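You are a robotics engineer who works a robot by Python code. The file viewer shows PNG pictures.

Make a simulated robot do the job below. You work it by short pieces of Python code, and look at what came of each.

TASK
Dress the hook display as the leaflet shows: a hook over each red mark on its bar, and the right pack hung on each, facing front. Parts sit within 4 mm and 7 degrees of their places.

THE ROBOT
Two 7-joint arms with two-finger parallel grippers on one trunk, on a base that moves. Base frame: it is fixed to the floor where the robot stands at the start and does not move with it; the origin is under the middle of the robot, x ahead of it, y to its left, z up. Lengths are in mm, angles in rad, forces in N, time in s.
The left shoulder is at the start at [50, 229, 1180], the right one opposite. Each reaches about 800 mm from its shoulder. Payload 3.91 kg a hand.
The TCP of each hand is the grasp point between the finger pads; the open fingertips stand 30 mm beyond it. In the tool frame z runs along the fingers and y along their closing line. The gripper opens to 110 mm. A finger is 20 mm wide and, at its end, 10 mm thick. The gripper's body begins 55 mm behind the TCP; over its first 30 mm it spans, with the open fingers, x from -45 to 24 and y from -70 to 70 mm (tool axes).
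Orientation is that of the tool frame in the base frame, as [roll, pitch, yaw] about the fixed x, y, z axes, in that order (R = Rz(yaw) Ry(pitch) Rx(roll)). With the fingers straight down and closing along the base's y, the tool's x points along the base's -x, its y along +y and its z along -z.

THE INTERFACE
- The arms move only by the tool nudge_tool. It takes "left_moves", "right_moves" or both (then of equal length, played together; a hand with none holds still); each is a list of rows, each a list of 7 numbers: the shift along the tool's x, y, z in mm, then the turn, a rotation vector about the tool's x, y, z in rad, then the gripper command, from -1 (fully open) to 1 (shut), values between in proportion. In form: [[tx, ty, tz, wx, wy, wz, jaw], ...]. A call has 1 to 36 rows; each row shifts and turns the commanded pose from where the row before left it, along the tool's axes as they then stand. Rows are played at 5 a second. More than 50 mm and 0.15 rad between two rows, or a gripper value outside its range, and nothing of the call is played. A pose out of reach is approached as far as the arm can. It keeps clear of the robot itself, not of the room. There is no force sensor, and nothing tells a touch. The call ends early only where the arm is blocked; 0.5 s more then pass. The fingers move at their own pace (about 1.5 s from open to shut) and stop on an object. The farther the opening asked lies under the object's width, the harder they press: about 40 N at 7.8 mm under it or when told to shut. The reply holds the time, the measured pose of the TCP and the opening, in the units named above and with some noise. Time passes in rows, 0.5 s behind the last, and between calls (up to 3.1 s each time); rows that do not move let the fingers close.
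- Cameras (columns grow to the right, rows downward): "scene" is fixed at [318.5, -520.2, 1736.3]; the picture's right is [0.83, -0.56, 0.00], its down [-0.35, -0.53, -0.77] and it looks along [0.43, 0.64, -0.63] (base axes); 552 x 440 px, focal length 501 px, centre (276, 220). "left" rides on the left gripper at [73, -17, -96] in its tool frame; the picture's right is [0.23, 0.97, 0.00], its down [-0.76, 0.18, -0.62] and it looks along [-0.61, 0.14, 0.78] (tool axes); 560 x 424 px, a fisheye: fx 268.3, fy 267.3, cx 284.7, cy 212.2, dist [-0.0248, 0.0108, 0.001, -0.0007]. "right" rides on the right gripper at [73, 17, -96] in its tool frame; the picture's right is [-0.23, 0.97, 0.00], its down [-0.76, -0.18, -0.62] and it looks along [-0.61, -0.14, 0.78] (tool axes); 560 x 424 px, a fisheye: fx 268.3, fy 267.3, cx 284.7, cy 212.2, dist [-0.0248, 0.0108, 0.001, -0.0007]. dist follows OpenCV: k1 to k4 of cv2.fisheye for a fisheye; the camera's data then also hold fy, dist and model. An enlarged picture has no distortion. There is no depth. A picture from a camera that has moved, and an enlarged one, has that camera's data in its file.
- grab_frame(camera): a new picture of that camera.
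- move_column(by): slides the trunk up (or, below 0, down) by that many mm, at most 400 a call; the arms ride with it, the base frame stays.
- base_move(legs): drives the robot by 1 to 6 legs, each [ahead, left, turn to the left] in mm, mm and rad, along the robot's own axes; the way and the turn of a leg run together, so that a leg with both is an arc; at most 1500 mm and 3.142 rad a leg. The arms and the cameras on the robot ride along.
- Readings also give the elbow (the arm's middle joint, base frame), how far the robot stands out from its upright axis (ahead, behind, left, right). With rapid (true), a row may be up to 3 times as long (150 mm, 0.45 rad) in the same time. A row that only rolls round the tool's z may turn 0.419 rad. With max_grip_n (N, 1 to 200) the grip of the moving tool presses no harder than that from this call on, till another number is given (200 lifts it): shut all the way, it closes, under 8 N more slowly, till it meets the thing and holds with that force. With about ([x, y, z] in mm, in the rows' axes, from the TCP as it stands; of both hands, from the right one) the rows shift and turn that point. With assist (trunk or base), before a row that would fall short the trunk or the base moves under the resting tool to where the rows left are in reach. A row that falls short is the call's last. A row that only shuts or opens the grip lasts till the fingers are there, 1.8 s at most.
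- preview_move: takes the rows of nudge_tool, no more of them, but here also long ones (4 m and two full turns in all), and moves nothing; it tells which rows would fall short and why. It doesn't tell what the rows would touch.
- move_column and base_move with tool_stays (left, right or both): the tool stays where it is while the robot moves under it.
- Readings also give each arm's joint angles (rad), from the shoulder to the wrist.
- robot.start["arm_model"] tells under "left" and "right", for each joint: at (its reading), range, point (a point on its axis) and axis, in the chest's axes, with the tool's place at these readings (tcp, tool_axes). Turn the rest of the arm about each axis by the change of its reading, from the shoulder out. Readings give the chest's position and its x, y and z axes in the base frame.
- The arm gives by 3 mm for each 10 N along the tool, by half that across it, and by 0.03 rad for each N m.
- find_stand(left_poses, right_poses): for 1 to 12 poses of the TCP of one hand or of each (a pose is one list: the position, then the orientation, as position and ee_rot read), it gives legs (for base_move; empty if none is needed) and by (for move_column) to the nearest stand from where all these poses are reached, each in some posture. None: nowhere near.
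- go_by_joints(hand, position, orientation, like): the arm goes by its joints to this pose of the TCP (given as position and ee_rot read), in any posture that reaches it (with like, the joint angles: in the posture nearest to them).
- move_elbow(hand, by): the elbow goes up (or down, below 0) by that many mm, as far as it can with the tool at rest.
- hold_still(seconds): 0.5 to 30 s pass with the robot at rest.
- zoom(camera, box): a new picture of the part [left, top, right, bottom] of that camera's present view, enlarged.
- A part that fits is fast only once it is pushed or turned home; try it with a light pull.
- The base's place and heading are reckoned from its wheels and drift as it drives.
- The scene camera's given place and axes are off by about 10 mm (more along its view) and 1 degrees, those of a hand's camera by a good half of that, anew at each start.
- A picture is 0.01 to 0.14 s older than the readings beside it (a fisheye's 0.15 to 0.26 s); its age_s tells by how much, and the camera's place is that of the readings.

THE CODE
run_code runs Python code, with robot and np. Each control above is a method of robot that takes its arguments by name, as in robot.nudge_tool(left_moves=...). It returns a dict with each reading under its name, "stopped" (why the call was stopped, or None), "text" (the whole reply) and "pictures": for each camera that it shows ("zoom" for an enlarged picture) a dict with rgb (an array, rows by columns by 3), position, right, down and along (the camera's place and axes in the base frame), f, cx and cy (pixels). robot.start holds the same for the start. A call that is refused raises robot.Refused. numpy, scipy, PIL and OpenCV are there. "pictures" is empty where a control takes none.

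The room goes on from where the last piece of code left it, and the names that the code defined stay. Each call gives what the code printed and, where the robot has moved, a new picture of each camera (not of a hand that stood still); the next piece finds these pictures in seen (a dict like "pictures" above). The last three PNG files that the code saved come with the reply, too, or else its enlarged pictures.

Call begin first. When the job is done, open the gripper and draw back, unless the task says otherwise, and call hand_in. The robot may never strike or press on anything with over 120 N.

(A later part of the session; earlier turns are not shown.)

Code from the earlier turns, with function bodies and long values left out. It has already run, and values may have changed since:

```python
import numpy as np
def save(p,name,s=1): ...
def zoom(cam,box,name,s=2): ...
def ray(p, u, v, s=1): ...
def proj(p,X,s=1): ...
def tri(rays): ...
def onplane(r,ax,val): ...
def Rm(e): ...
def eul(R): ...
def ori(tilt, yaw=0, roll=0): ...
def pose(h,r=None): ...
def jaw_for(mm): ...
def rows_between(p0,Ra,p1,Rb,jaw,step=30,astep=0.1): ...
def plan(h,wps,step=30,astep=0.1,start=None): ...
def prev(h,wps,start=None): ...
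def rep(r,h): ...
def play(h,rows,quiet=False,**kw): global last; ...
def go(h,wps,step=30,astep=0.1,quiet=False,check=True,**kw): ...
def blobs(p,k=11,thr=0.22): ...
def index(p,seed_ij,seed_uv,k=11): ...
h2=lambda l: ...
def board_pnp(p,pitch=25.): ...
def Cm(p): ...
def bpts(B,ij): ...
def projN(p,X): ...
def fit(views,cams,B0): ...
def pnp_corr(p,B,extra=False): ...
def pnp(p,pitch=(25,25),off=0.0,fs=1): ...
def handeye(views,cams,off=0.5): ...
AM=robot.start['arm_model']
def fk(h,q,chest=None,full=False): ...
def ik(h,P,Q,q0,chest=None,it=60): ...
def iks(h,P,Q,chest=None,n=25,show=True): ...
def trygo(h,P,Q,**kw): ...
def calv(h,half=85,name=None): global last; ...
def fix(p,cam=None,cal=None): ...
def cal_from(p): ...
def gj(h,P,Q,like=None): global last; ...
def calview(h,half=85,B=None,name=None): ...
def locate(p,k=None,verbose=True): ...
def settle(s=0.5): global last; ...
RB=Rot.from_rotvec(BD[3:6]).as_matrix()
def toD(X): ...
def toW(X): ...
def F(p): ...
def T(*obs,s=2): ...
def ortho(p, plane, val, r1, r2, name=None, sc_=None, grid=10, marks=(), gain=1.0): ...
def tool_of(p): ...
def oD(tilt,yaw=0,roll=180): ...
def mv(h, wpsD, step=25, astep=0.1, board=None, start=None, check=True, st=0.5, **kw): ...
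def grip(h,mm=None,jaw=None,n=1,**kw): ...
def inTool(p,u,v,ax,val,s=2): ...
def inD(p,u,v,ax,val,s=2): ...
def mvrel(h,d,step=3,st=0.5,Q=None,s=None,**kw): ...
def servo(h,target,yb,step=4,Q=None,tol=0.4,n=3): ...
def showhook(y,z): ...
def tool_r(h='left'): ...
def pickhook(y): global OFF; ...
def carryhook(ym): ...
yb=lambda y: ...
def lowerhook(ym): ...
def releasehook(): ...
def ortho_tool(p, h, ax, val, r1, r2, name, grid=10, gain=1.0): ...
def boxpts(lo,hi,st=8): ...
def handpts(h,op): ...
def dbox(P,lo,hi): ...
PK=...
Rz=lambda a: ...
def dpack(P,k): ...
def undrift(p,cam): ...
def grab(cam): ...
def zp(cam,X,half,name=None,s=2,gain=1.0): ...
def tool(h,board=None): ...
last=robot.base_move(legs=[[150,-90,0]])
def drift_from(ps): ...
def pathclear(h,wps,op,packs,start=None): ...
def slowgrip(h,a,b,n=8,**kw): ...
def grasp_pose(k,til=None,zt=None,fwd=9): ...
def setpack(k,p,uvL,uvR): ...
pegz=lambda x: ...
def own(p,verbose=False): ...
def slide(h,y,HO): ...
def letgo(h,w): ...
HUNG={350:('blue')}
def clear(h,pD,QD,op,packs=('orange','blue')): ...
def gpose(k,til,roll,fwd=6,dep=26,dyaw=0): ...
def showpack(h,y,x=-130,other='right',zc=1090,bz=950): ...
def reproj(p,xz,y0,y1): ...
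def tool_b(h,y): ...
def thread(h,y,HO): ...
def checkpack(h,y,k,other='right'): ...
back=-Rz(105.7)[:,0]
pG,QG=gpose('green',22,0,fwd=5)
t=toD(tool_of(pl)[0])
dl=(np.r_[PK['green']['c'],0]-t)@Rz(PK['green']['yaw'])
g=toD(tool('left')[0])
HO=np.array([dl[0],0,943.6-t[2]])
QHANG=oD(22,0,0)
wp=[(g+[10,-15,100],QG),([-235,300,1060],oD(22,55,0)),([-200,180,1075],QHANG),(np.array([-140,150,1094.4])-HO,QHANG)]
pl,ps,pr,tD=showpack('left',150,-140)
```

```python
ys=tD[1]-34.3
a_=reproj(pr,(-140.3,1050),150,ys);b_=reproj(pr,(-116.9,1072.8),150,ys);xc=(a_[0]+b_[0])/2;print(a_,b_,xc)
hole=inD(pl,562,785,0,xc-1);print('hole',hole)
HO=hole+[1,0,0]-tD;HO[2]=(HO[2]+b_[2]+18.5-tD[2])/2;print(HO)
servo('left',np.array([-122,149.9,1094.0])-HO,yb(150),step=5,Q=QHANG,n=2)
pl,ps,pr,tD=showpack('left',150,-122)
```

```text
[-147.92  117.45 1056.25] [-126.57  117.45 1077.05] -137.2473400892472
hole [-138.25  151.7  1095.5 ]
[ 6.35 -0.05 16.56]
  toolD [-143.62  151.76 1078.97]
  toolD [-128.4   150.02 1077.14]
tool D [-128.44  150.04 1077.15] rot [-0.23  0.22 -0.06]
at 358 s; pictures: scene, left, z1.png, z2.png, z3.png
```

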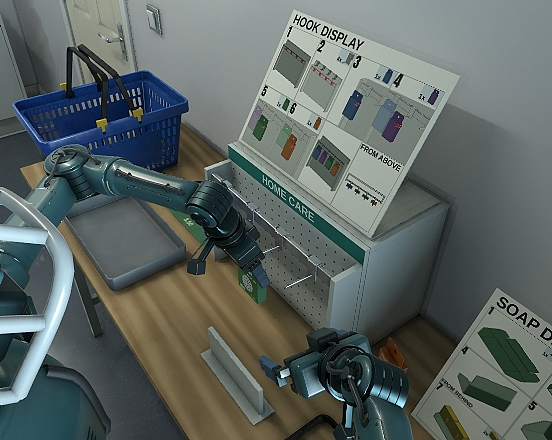

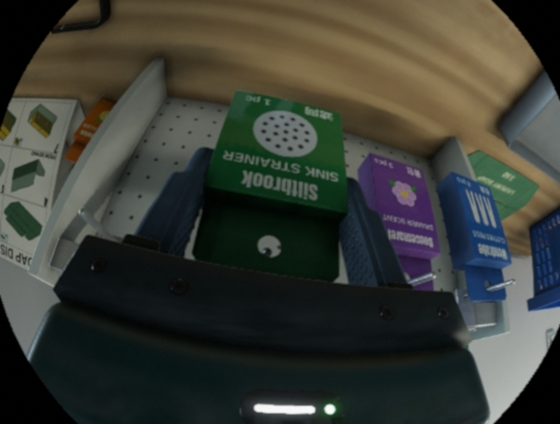

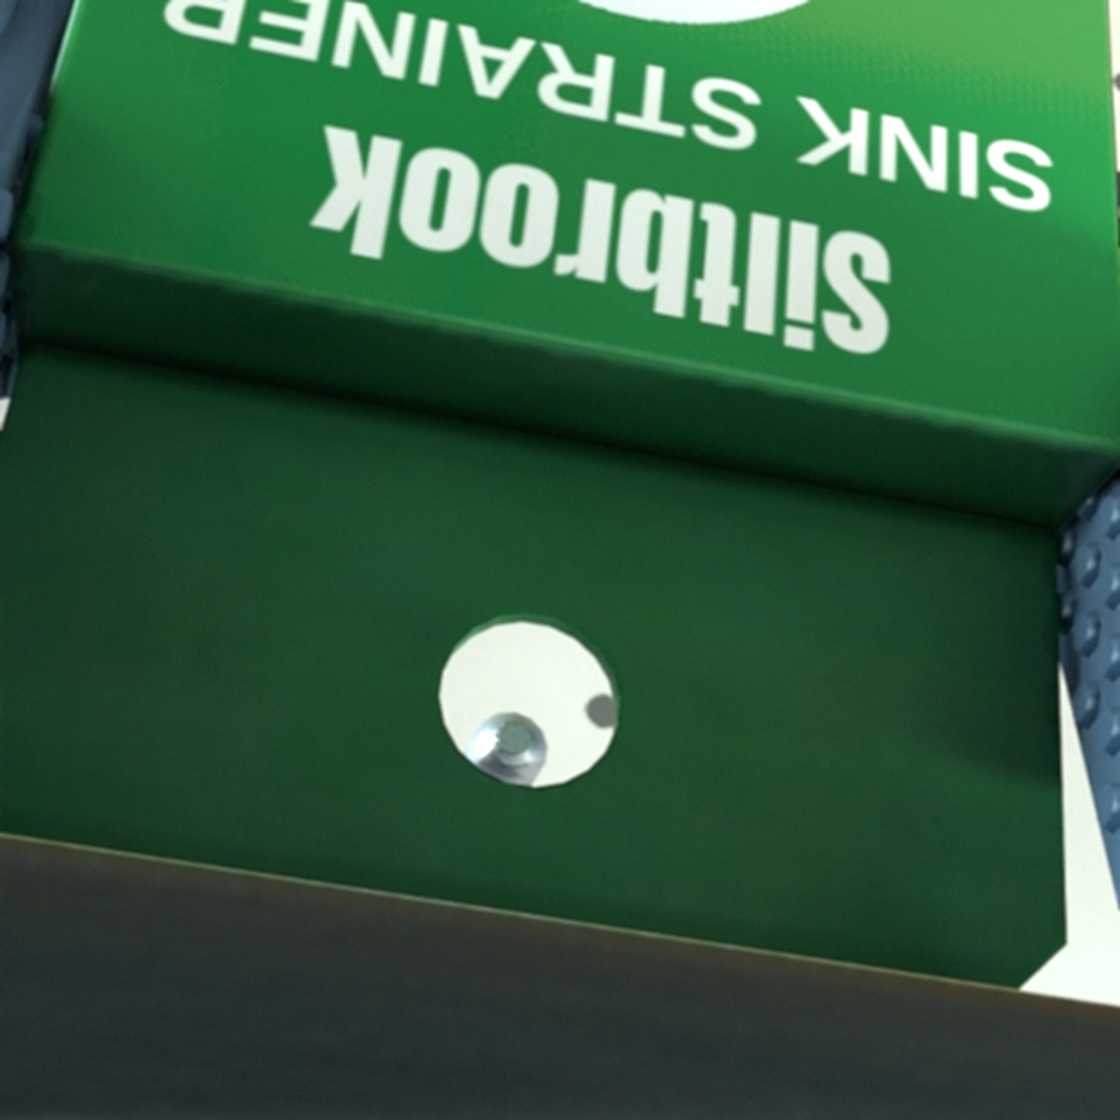

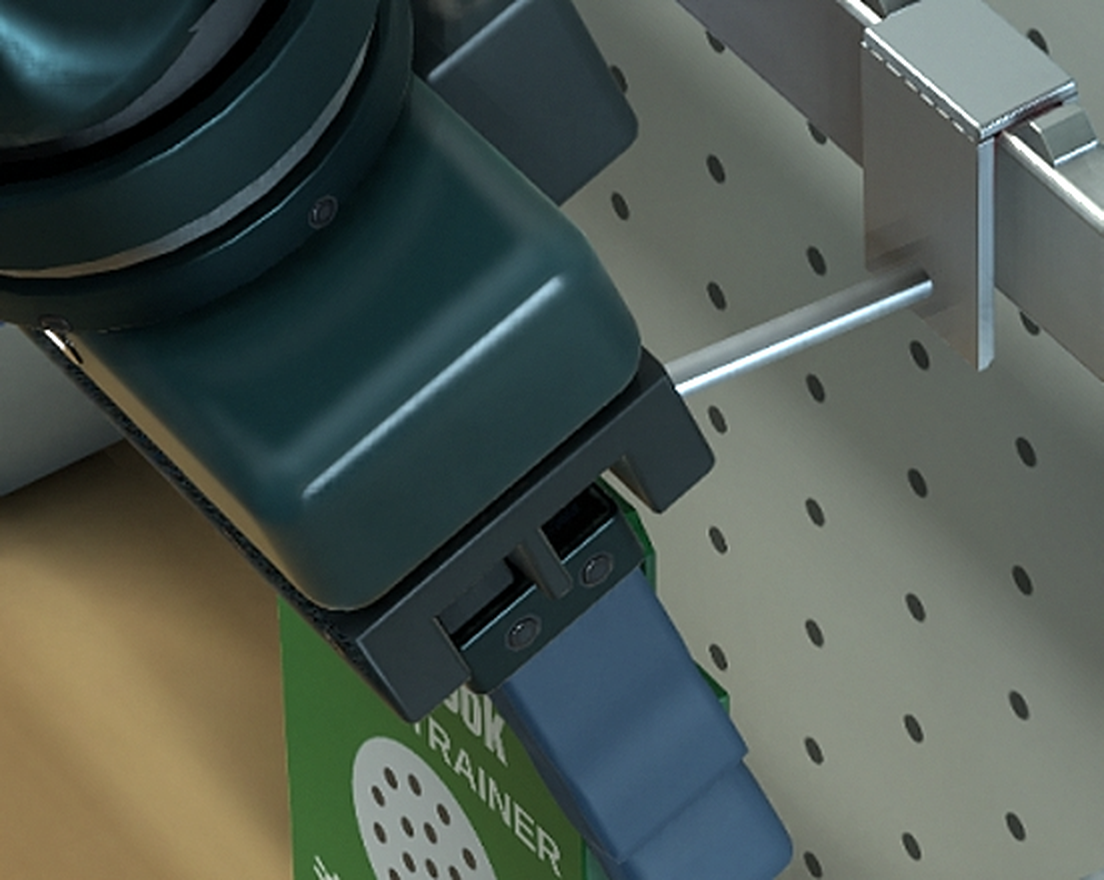

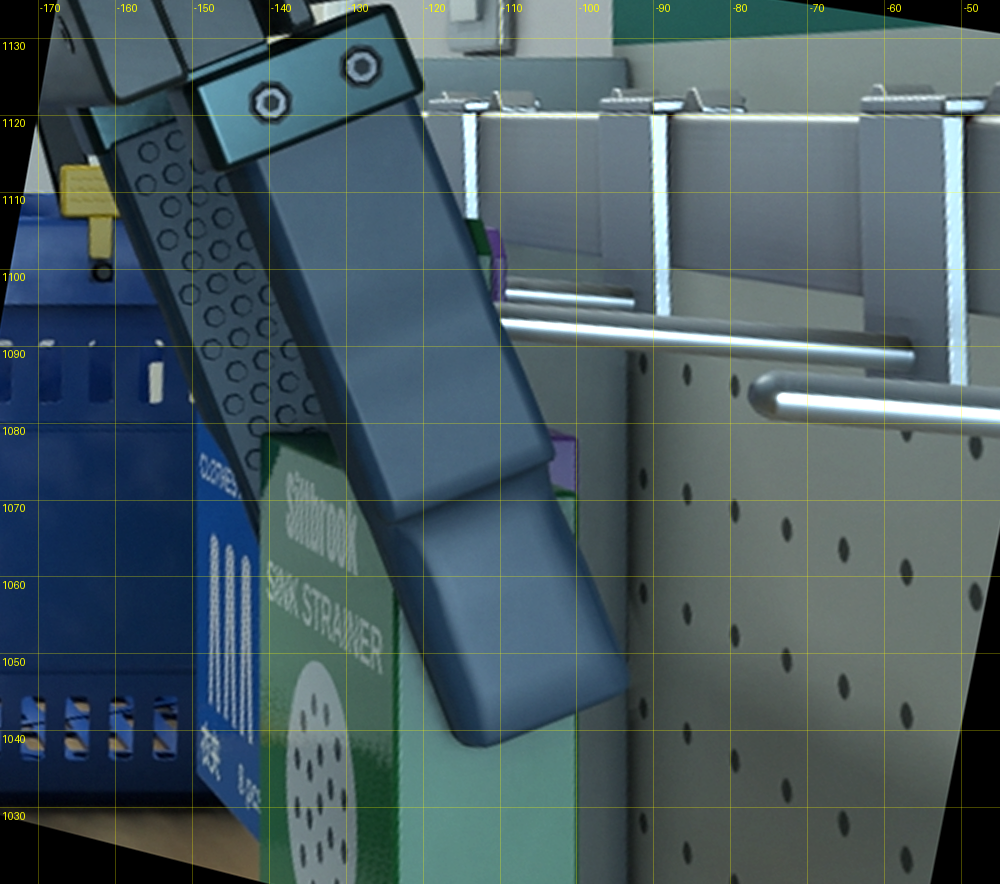

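```python
print(HO, tool('left'), PK, HUNG)
```

```text
[ 6.35 -0.05 16.56] (array([ 650.27,   96.58, 1075.45]), array([[-0.93, -0.06,  0.37],
       [-0.06,  1.  ,  0.02],
       [-0.37, -0.  , -0.93]])) {'orange': {'c': [32.7, -104.4], 'yaw': -18.3, 'w': 57, 't': 27, 'h': 86.3}, 'blue': {'c': array([-130.8 ,  -31.66]), 'yaw': np.float64(28.310990033393814), 'w': 65, 't': 27, 'h': 90.3}, 'green': {'c': array([-292.06,  393.82]), 'yaw': np.float64(107.03321651249303), 'w': 68.5, 't': 21, 'h': 75.3}, 'purple': {'c': array([-194.13,  386.74]), 'yaw': np.float64(-2.364344314563872), 'w': 55, 't': 23.5, 'h': 80}} {350: 'blue', 250: 'purple'}
at 358 s; pictures: none, as the robot has not moved
```

```python
thread('left',149.9,HO)
pl,ps,pr,tD=showpack('left',150,-110)
```

```text
toolD [-128.41  150.02 1077.14]
[14.06 -0.07 -0.2 ]
tool D [-114.64  150.07 1077.08] rot [-0.2   0.22 -0.06]
at 360 s; pictures: scene, left, z1.png, z2.png, z3.png
```

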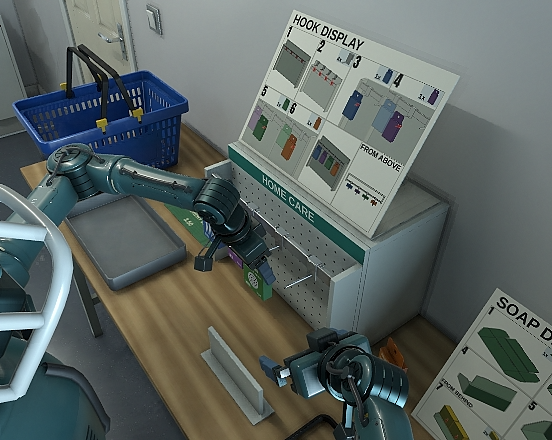

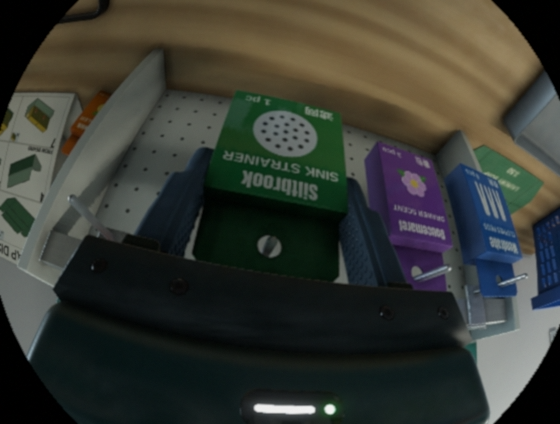

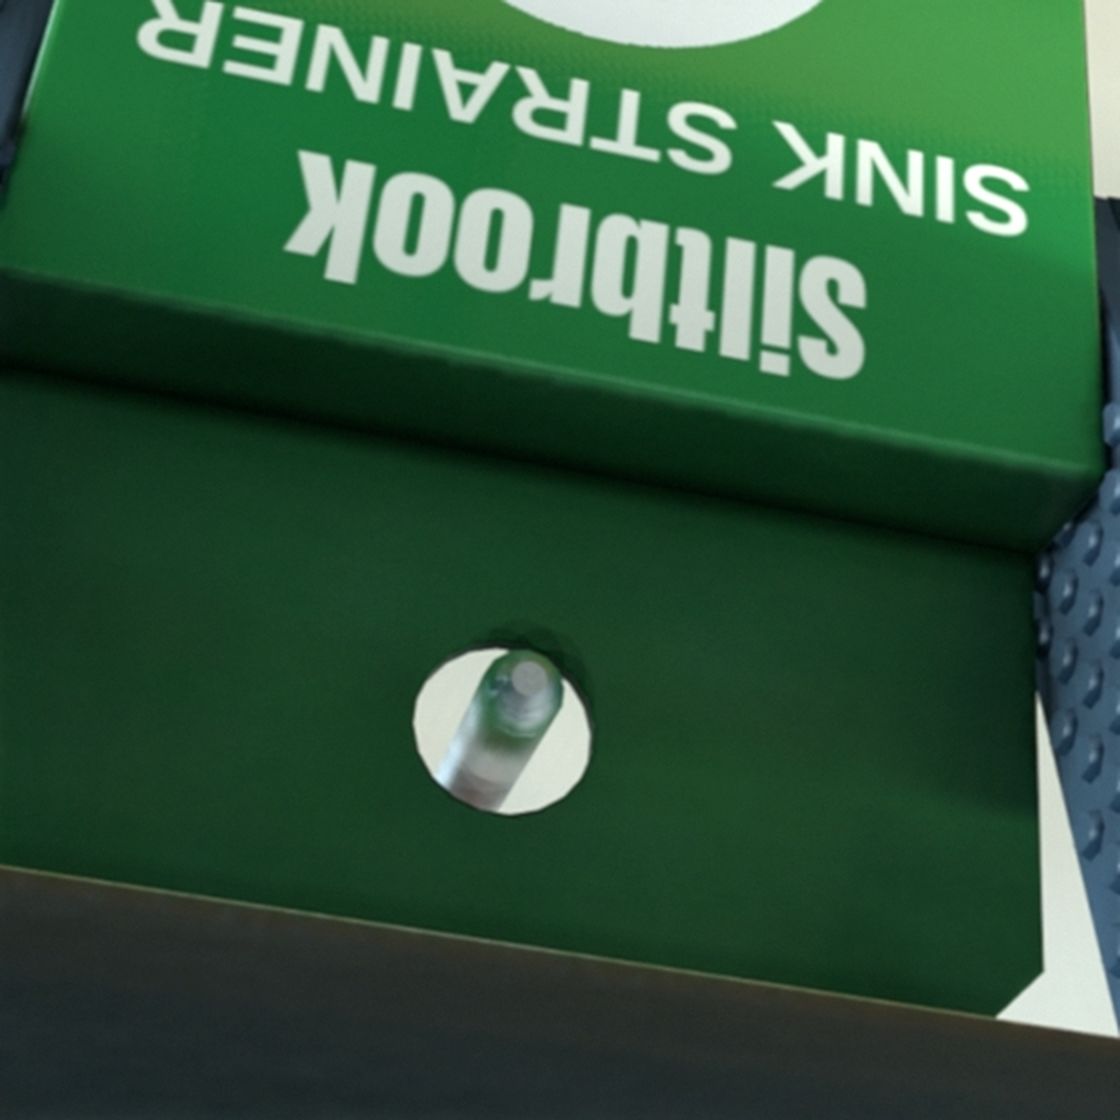

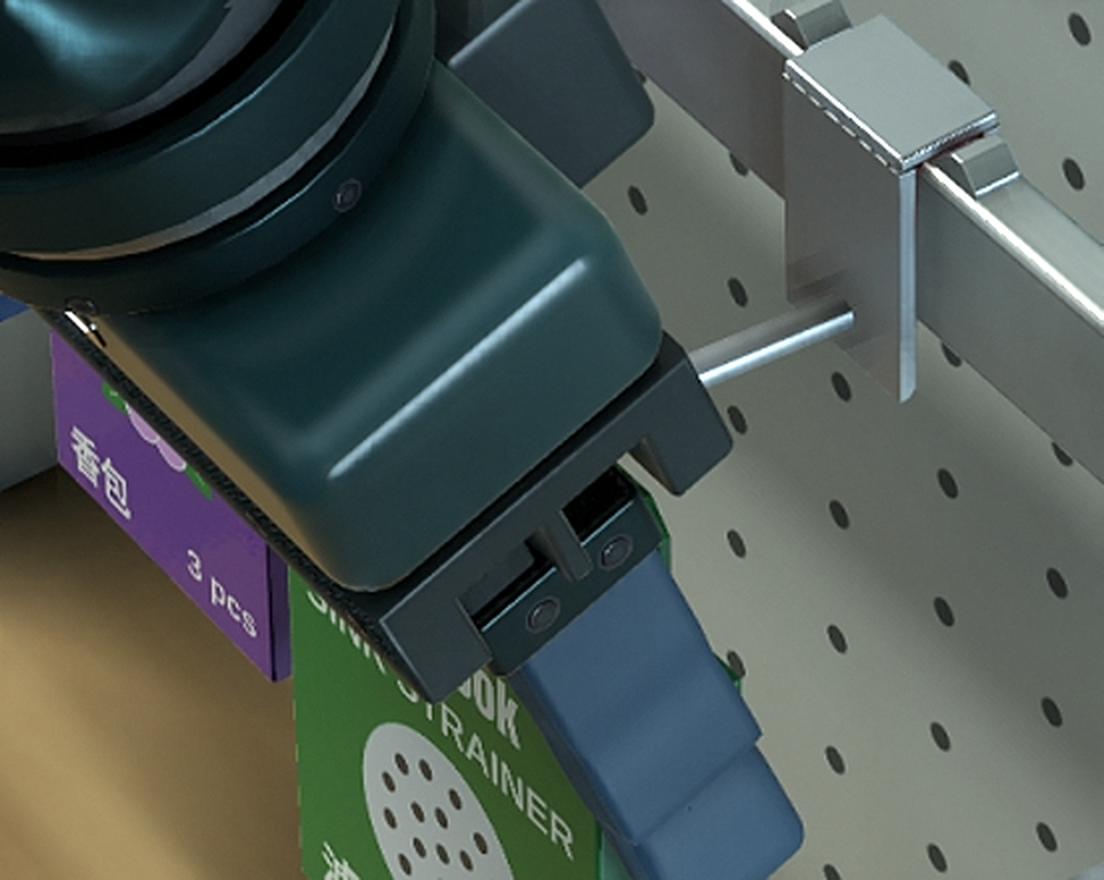

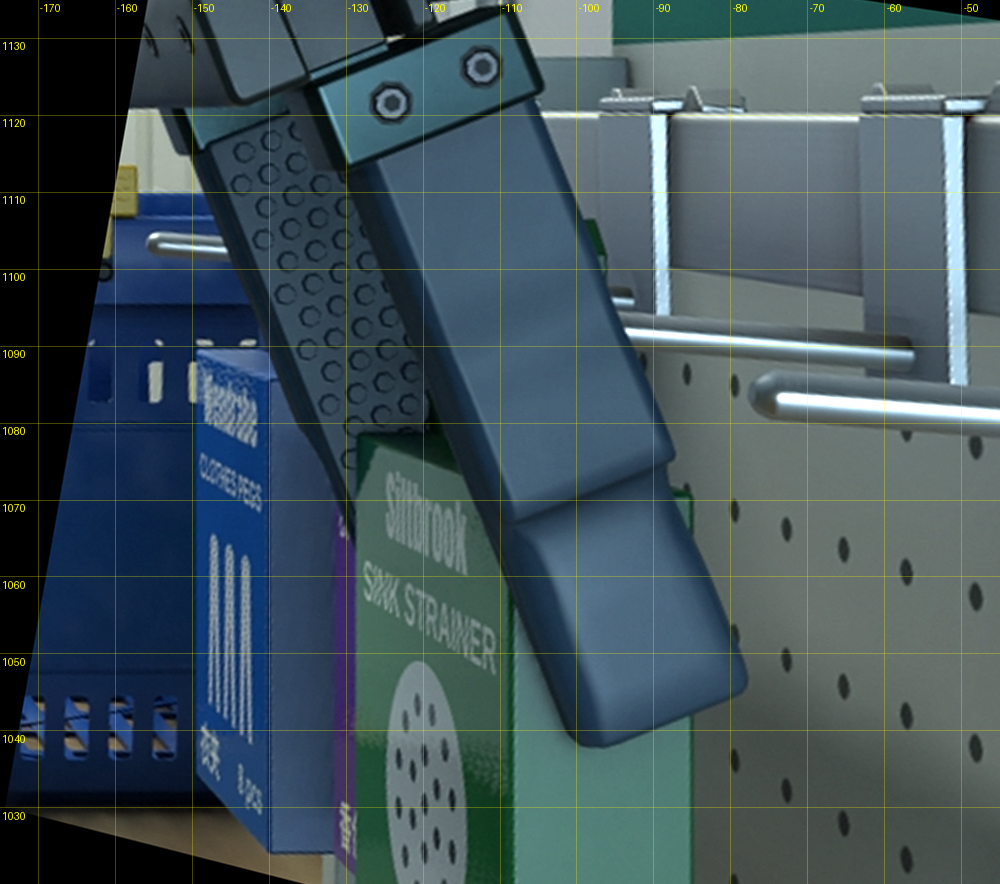

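```python
slide('left',149.9,HO)
pl,ps,pr,tD=showpack('left',150,-90)
```

```text
toolD [-114.65  150.06 1077.07]
[21.3  -0.11 -2.27]
  toolD [ -92.91  149.41 1074.51]
[-0.44  0.54 -1.72]
tool D [ -93.11  151.06 1073.4 ] rot [-0.19  0.23 -0.  ]
at 363 s; pictures: scene, left, z1.png, z2.png, z3.png
```

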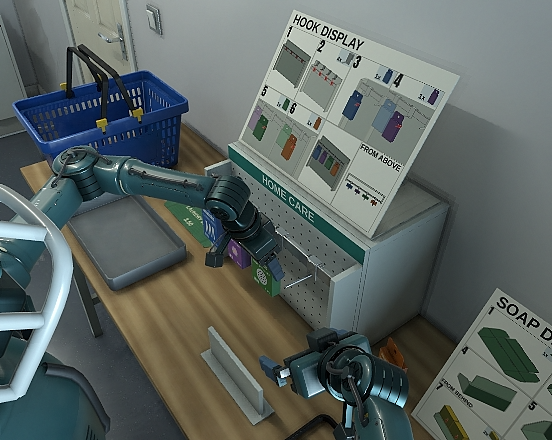

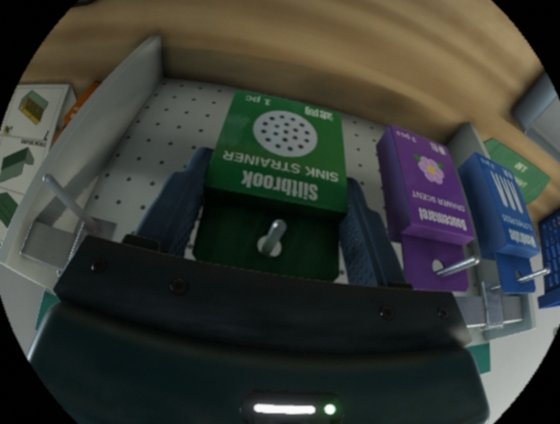

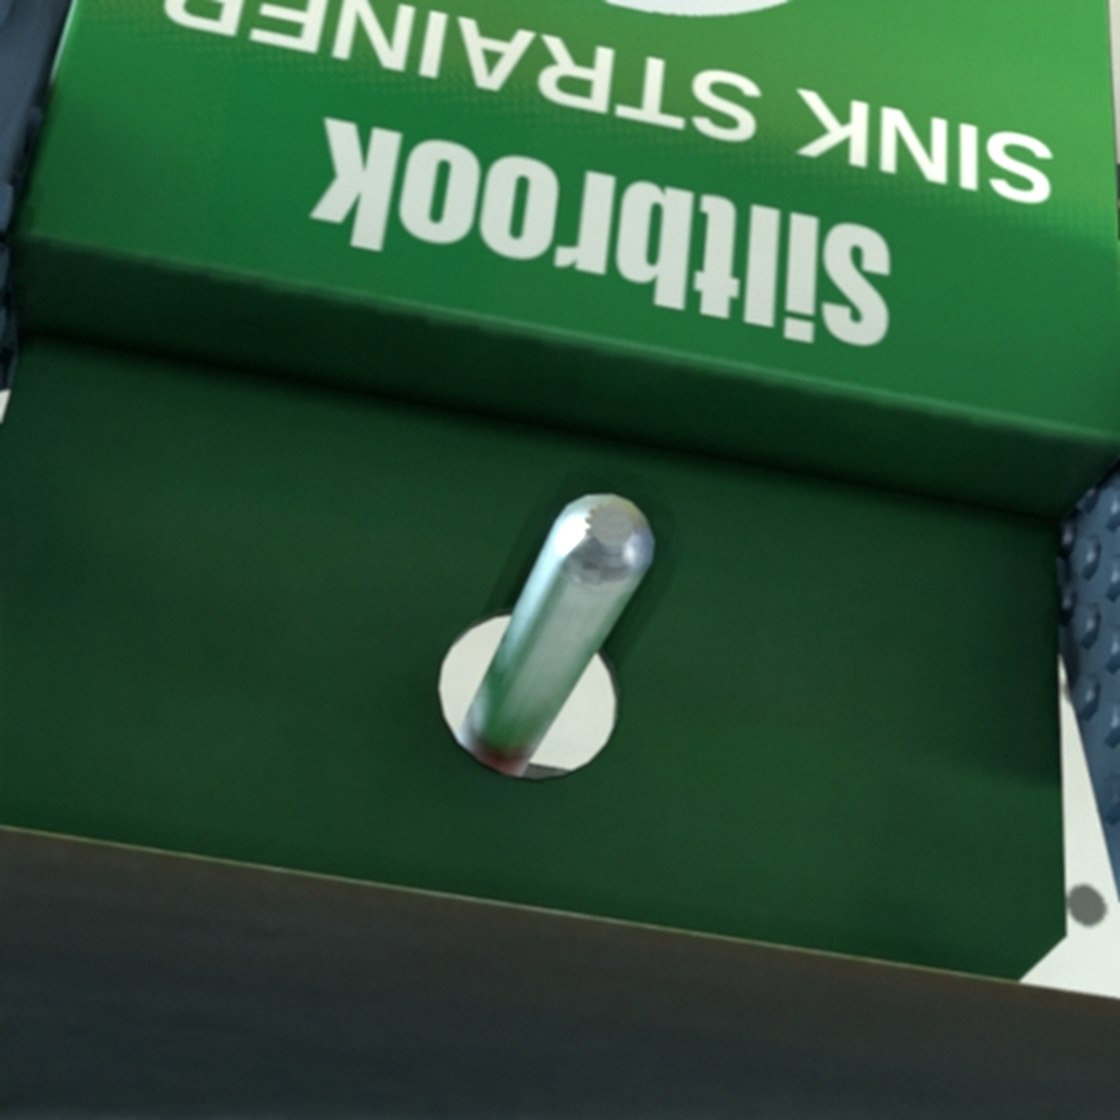

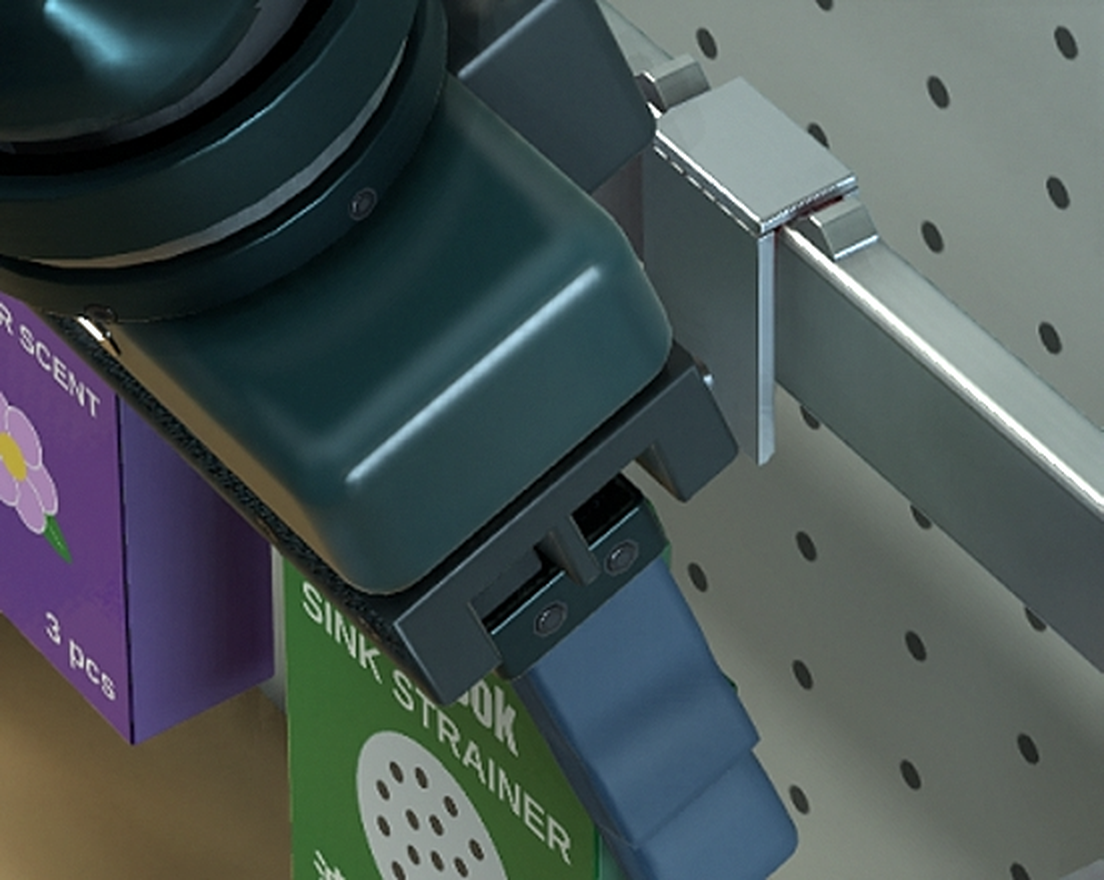

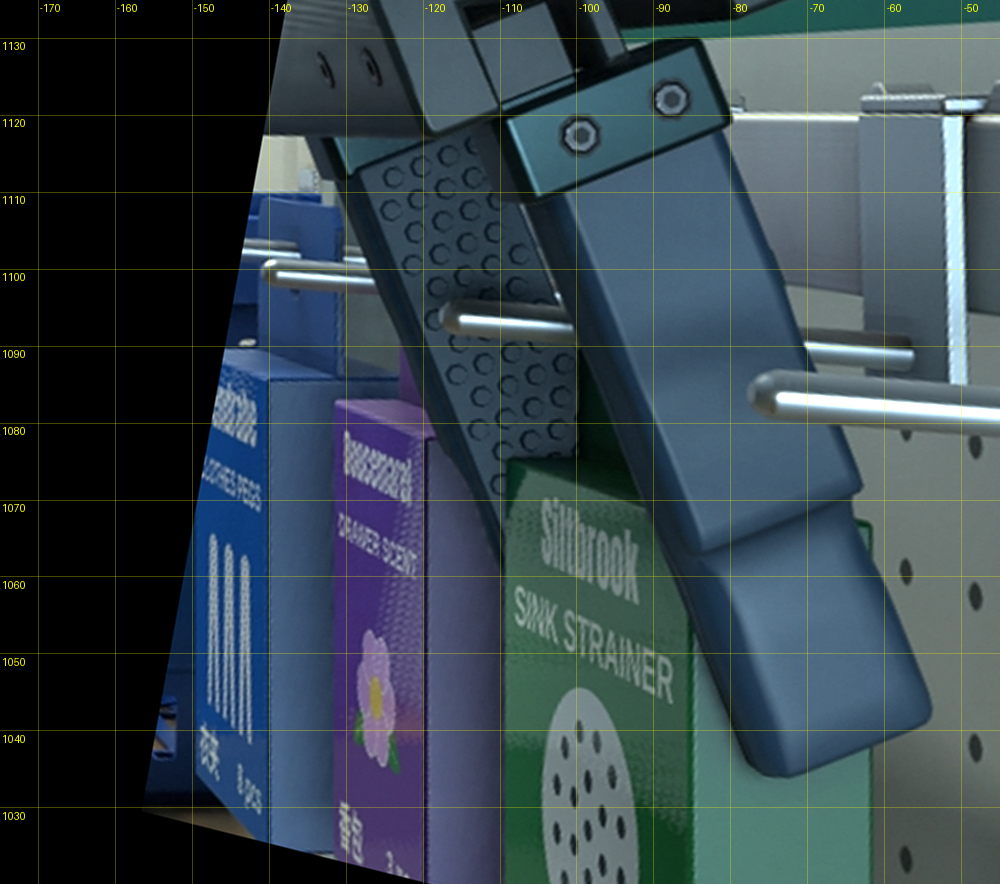

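```python
mvrel('left',[0,-0.8,0],step=1)
s=tool_b('left',yb(150))
letgo('left',68.5)
HUNG[150]='green'
pl,ps,pr=checkpack('left',150,'green')
```

```text
toolD [ -93.06  150.04 1073.24]
left opening 72.1 None
left opening 81.8 None
at 372 s; pictures: scene, left, z1.png, z2.png, z3.png
```

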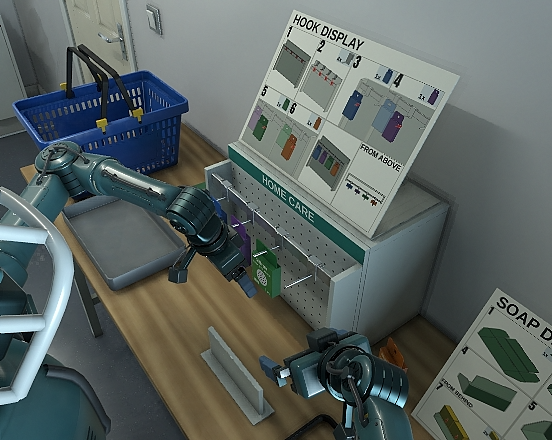

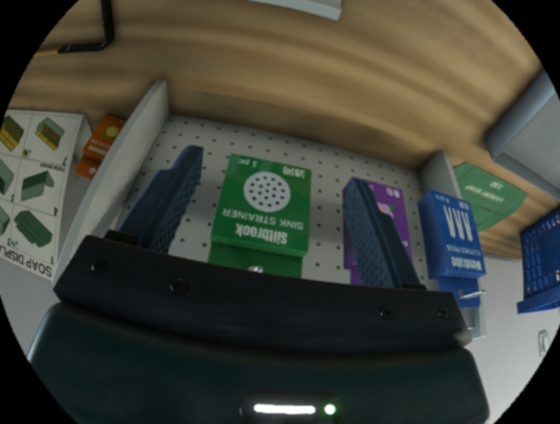

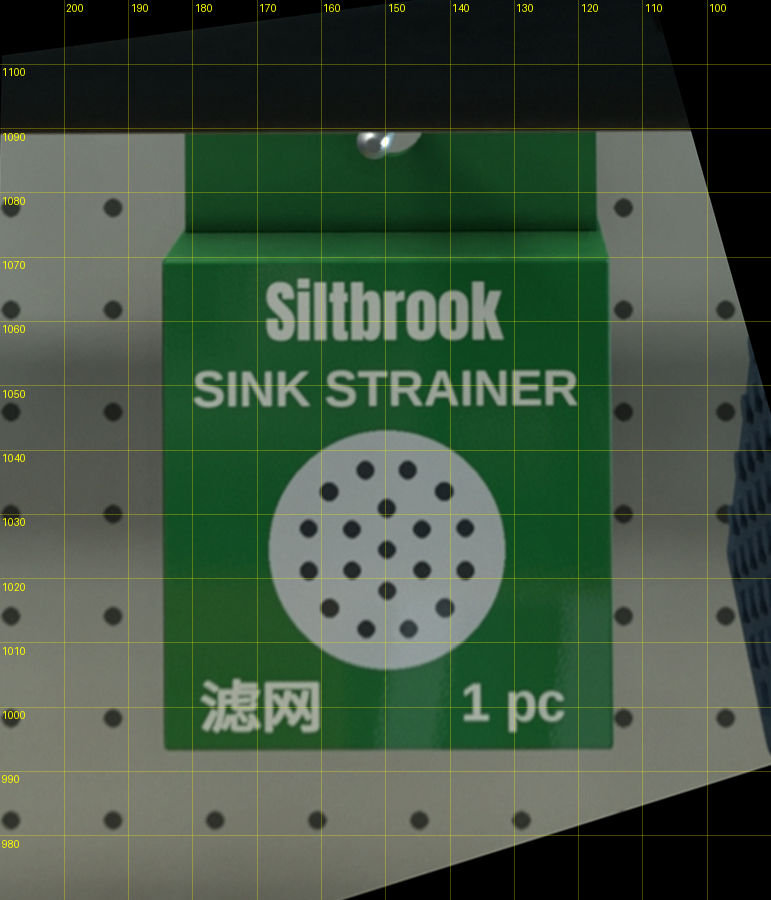

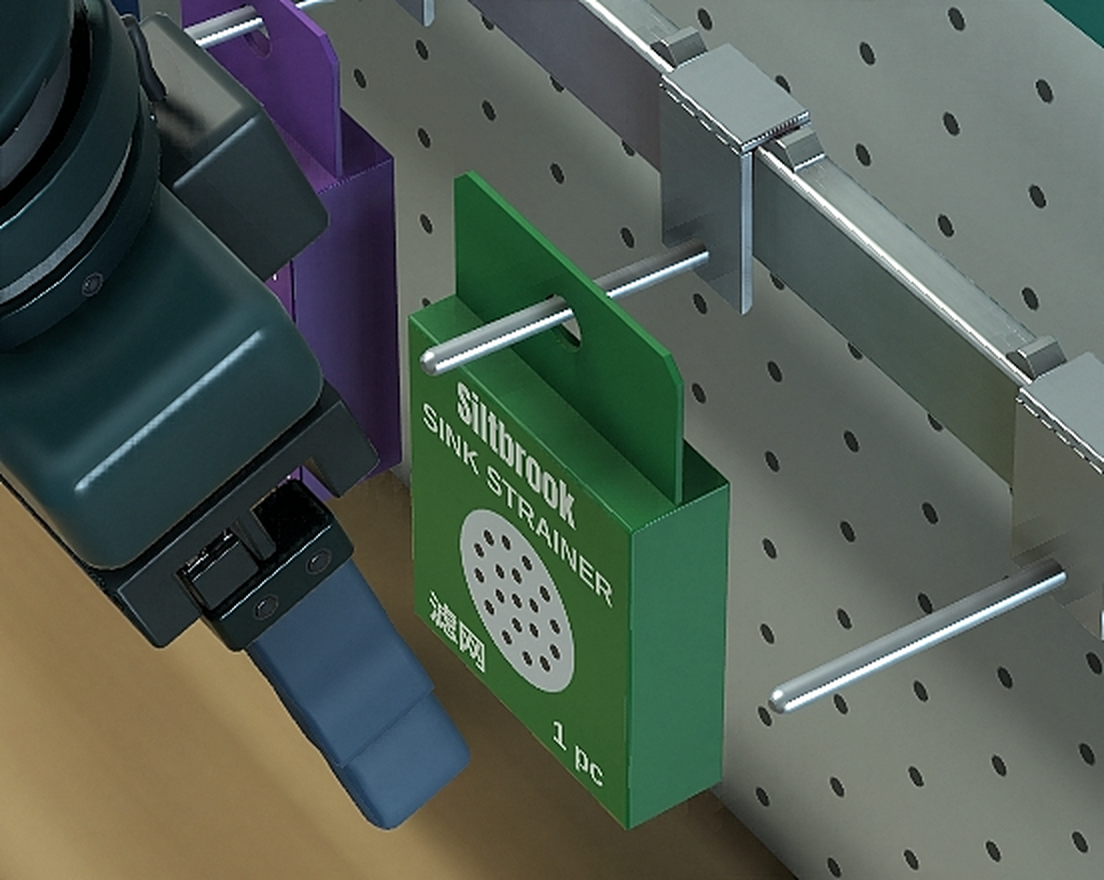

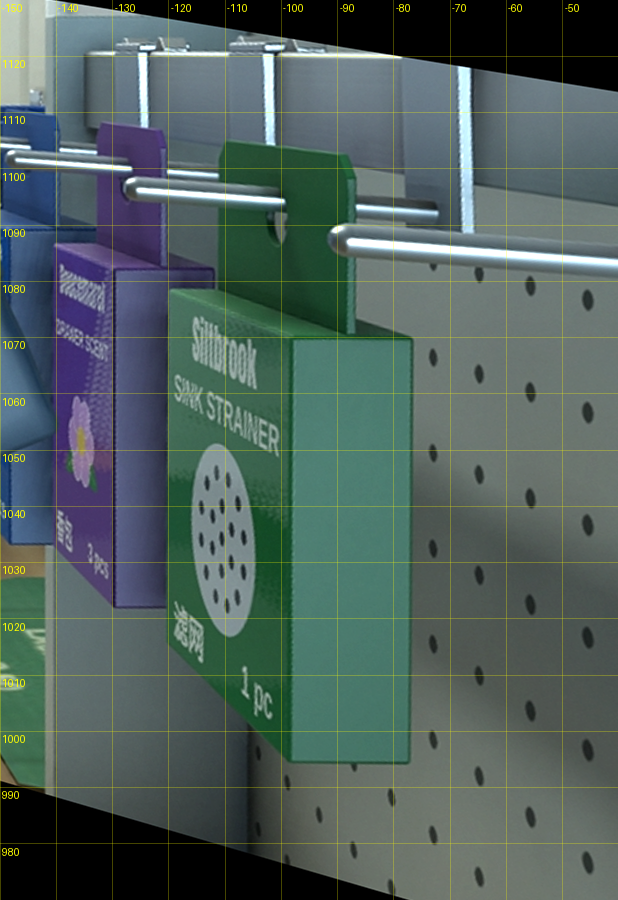

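```python
for roll in (0,180):
  for til in (0,10,15,20,22,25,30):
    for dy in (0,):
        pG,QG=gpose('orange',til,roll,dyaw=dy)
        print(roll,til,dy,pG.round(1),clear('right',pG,RB.T@QG,76,()))
print(last['left_joint angles'],last['right_joint angles'])
```

```text
0 0 0 [  38.4 -106.3  940.3] {'plinth': 16, 'soap': 29, 'wall': 140, 'table': 60, 'rack': 193, 'pegs': 31, 'tray': 515, 'hung': 158}
0 10 0 [  33.5 -104.6  939.8] {'plinth': 8, 'soap': 29, 'wall': 155, 'table': 59, 'rack': 166, 'pegs': 39, 'tray': 501, 'hung': 146}
0 15 0 [  31.  -103.8  939.3] {'plinth': 8, 'soap': 30, 'wall': 162, 'table': 58, 'rack': 153, 'pegs': 44, 'tray': 495, 'hung': 142}
0 20 0 [  28.7 -103.1  938.5] {'plinth': 8, 'soap': 30, 'wall': 170, 'table': 57, 'rack': 141, 'pegs': 33, 'tray': 489, 'hung': 138}
0 22 0 [  27.7 -102.8  938.1] {'plinth': 8, 'soap': 30, 'wall': 170, 'table': 57, 'rack': 137, 'pegs': 30, 'tray': 487, 'hung': 137}
0 25 0 [  26.4 -102.3  937.5] {'plinth': 7, 'soap': 30, 'wall': 170, 'table': 56, 'rack': 130, 'pegs': 27, 'tray': 484, 'hung': 135}
0 30 0 [  24.2 -101.6  936.3] {'plinth': 5, 'soap': 31, 'wall': 170, 'table': 55, 'rack': 118, 'pegs': 24, 'tray': 478, 'hung': 133}
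180 0 0 [  38.4 -106.3  940.3] {'plinth': 25, 'soap': 10, 'wall': 102, 'table': 60, 'rack': 226, 'pegs': 83, 'tray': 532, 'hung': 193}
180 10 0 [  33.5 -104.6  939.8] {'plinth': 17, 'soap': 26, 'wall': 124, 'table': 59, 'rack': 210, 'pegs': 58, 'tray': 523, 'hung': 178}
180 15 0 [  31.  -103.8  939.3] {'plinth': 14, 'soap': 30, 'wall': 136, 'table': 58, 'rack': 202, 'pegs': 44, 'tray': 518, 'hung': 170}
180 20 0 [  28.7 -103.1  938.5] {'plinth': 11, 'soap': 30, 'wall': 148, 'table': 57, 'rack': 193, 'pegs': 34, 'tray': 514, 'hung': 163}
180 22 0 [  27.7 -102.8  938.1] {'plinth': 9, 'soap': 30, 'wall': 153, 'table': 57, 'rack': 189, 'pegs': 31, 'tray': 512, 'hung': 160}
180 25 0 [  26.4 -102.3  937.5] {'plinth': 7, 'soap': 30, 'wall': 161, 'table': 56, 'rack': 182, 'pegs': 27, 'tray': 508, 'hung': 155}
180 30 0 [  24.2 -101.6  936.3] {'plinth': 5, 'soap': 31, 'wall': 170, 'table': 55, 'rack': 172, 'pegs': 23, 'tray': 502, 'hung': 147}
[1.805, 0.853, -1.595, 2.037, 1.419, -1.51, 1.246] [1.936, 0.853, -1.852, 1.892, -0.785, 0.726, 2.407]
at 372 s; pictures: none, as the robot has not moved
```

```python
for til in (12,15,18,22):
    for dy in (0,2,4):
        pG,QG=gpose('orange',til,0,dyaw=dy)
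        c=clear('right',pG,RB.T@QG,74,());print(til,dy,c['plinth'],c['soap'],c['pegs'])
pG,QG=gpose('orange',20,0,dyaw=2)
wL=[([-200,200,1110],oD(30,-20,0)),([-200,290,1120],oD(52,-75,0))]
pathclear('left',wL,82,())
print(prev('left',[(toW(q),Q) for q,Q in wL],tool('left'))['text'][:600])
wR=[([-160,-120,1110],oD(30,20,0)),([-80,-125,1050],oD(20,-8,0)),(pG+[-30,-8,70],QG),(pG+[-12,0,62],QG),(pG,QG)]
pathclear('right',wR,74,())
print(prev('right',[(toW(q),Q) for q,Q in wR],tool('right'))['text'][:600])
iks('right',toW(pG),QG);iks('right',toW([-93,50,1073]),oD(20,0,0))
```

```text
12 0 8 30 41
12 2 12 30 43
12 4 16 29 45
15 0 8 30 44
15 2 12 30 46
15 4 16 29 48
18 0 8 31 38
18 2 12 30 40
18 4 15 29 42
22 0 8 31 30
22 2 11 30 33
22 4 13 30 36
clearance {'plinth': 132, 'soap': 365, 'wall': 373, 'table': 196, 'rack': 120, 'pegs': 26, 'tray': 211, 'hung': 44}
every row is in reach
clearance {'plinth': 12, 'soap': 30, 'wall': 171, 'table': 57, 'rack': 141, 'pegs': 28, 'tray': 492, 'hung': 143}
right hand would fall short: row 2, 3, 4, 5, 6, 7, 8 (row 2: joint 3, 7 at its end (1 is at the shoulder); short by 4.0 mm and 0.122 rad; another posture of the arm reaches the last pose; with assist the robot looks for a place from which the rows are in reach)
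   [ 1.5   0.01 -1.71  0.69 -1.8   1.22 -2.17] margin 0.42 elbow [ 514. -303. 1158.]
   [ 1.35 -0.   -1.26  0.69  0.92 -1.37  0.9 ] margin 0.40 elbow [ 508. -299. 1119.]
   [ 1.16 -0.14 -0.59  0.69  0.26 -1.51  0.7 ] margin 0.26 elbow [ 491. -263. 1074.]
   [ 1.75 -0.06 -1.6   1.17  1.43 -1.47  1.18] margin 0.34 elbow [ 508. -280. 1237.]
   [ 1.83 -0.06 -1.71  1.17 -1.59  1.39 -1.95] margin 0.34 elbow [ 503. -278. 1258.]
at 372 s; pictures: scene
```

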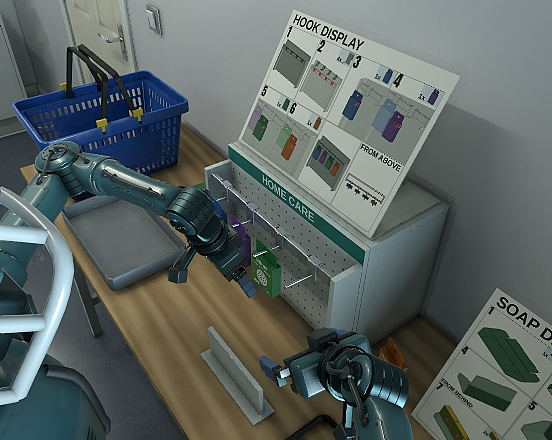

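```python
mv('left',wL,step=25)
print(np.array(AM['right']['range']))
w1=[([-240,-130,1150],oD(45,80,0))]
print(prev('right',[(toW(q),Q) for q,Q in w1],tool('right'))['text'][:400])
iks('right',toW([-220,-130,1140]),oD(20,0,0))
```

```text
left t 376.2 D [-200.7  289.6 1121.3] err [-0.7 -0.4  1.3] rot deg [-0.21 -0.21 -0.3 ] open 81.8 q [ 1.63  1.53 -1.44  1.84  2.37 -1.21 -1.01] elbow [ 238.  448. 1186.]
[[-1.15  2.97]
 [-0.4   2.57]
 [-2.57  2.57]
 [ 0.03  2.51]
 [-2.86  2.86]
 [-2.01  2.01]
 [-3.    3.  ]]
every row is in reach
   [ 2.09  0.62 -1.67  2.02 -1.45  1.49 -1.81] margin 0.49 elbow [ 435. -482. 1310.]
   [ 2.05  0.62 -1.63  2.02  1.67 -1.52  1.34] margin 0.49 elbow [ 439. -483. 1301.]
at 376 s; pictures: scene, left
```

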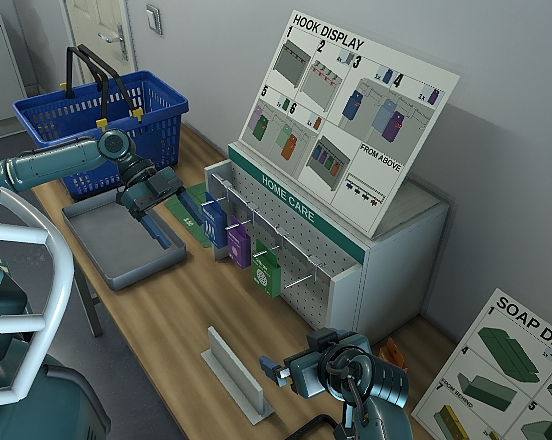

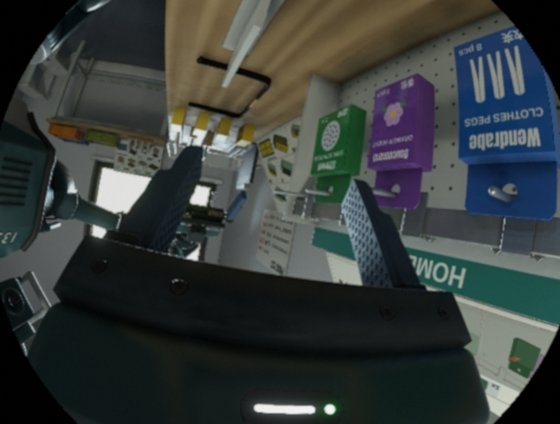

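```python
mv('right',w1,step=25)
q0=np.array(last['right_joint angles']);q1=np.array([2.09,0.62,-1.67,2.02,-1.45,1.49,-1.81])
best={}
for a in np.linspace(0,1,15):
    P,Q=fk('right',q0+(q1-q0)*a);pd=toD(P-np.r_[0,0,0])
    c=clear('right',pd,RB.T@Q,110,('orange',))
    for k,v in c.items(): best[k]=min(best.get(k,999),v)
    print(pd.round(),end=' ')
print(best)
```

```text
right t 377.8 D [-239.3 -129.2 1150.2] err [0.7 0.8 0.2] rot deg [ 0.05 -0.02  0.04] open 109.7 q [ 2.12  0.99 -1.88  2.04 -0.83  0.89  2.55] elbow [ 365. -568. 1276.]
[-237. -132. 1150.] [-239. -130. 1146.] [-241. -129. 1142.] [-241. -129. 1138.] [-242. -129. 1135.] [-241. -129. 1133.] [-240. -129. 1131.] [-239. -130. 1130.] [-237. -130. 1130.] [-235. -131. 1130.] [-232. -131. 1131.] [-229. -131. 1133.] [-226. -131. 1136.] [-222. -131. 1139.] [-219. -130. 1144.] {'plinth': 124, 'soap': 282, 'wall': 381, 'table': 225, 'orange': 237, 'rack': 184, 'pegs': 136, 'tray': 558, 'hung': 211}
at 378 s; pictures: scene, right
```

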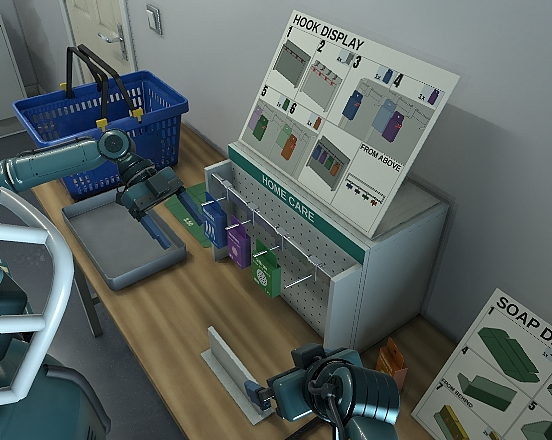

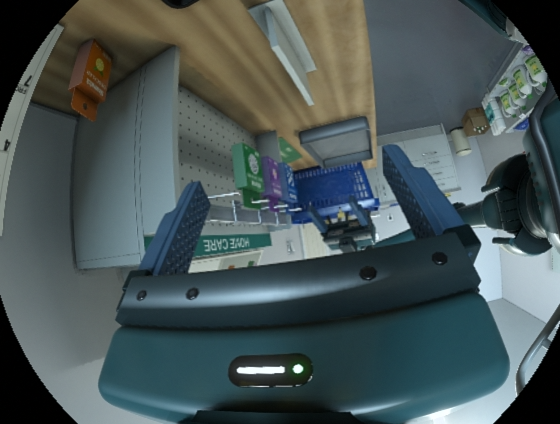

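```python
gj('right',toW([-220,-130,1140]),oD(20,0,0),like=q1)
grip('right',76,n=4)
pG,QG=gpose('orange',20,0,dyaw=2)
wR=[([-80,-105,1050],QG)]
pathclear('right',wR,76,('orange',))
mv('right',wR,step=25)
pa=zp('right',toW([30,-104,925]),55,'z1.png',gain=1.4)
print(tool('right'),F(pa)['position'])
```

```text
right t 383.2 pos [ 574.8 -187.5 1141. ] z [ 0.34  0.02 -0.94] y [-0.06  1.    0.  ] open 109.7 stopped None 
  q [2.058, 0.623, -1.644, 2.019, -1.459, 1.51, -1.805] elbow [438.8, -483.0, 1307.7] chest [154.5, -89.3, 1181.4]
right opening 75.6 None
clearance {'plinth': 29, 'soap': 160, 'wall': 280, 'table': 168, 'orange': 104, 'rack': 153, 'pegs': 42, 'tray': 525, 'hung': 156}
right t 386.9 D [ -80.3 -105.5 1051. ] err [-0.3 -0.5  1. ] rot deg [-0.17 -0.1   0.33] open 75.6 q [ 1.82  0.32 -1.78  1.46 -1.66  1.4  -1.78] elbow [ 498. -398. 1255.]
(array([ 712.24, -154.47, 1051.04]), array([[-0.92,  0.22,  0.34],
       [ 0.2 ,  0.98, -0.08],
       [-0.34, -0.  , -0.94]])) [ 605.85 -114.4  1122.93]
at 387 s; pictures: scene, right, z1.png
```

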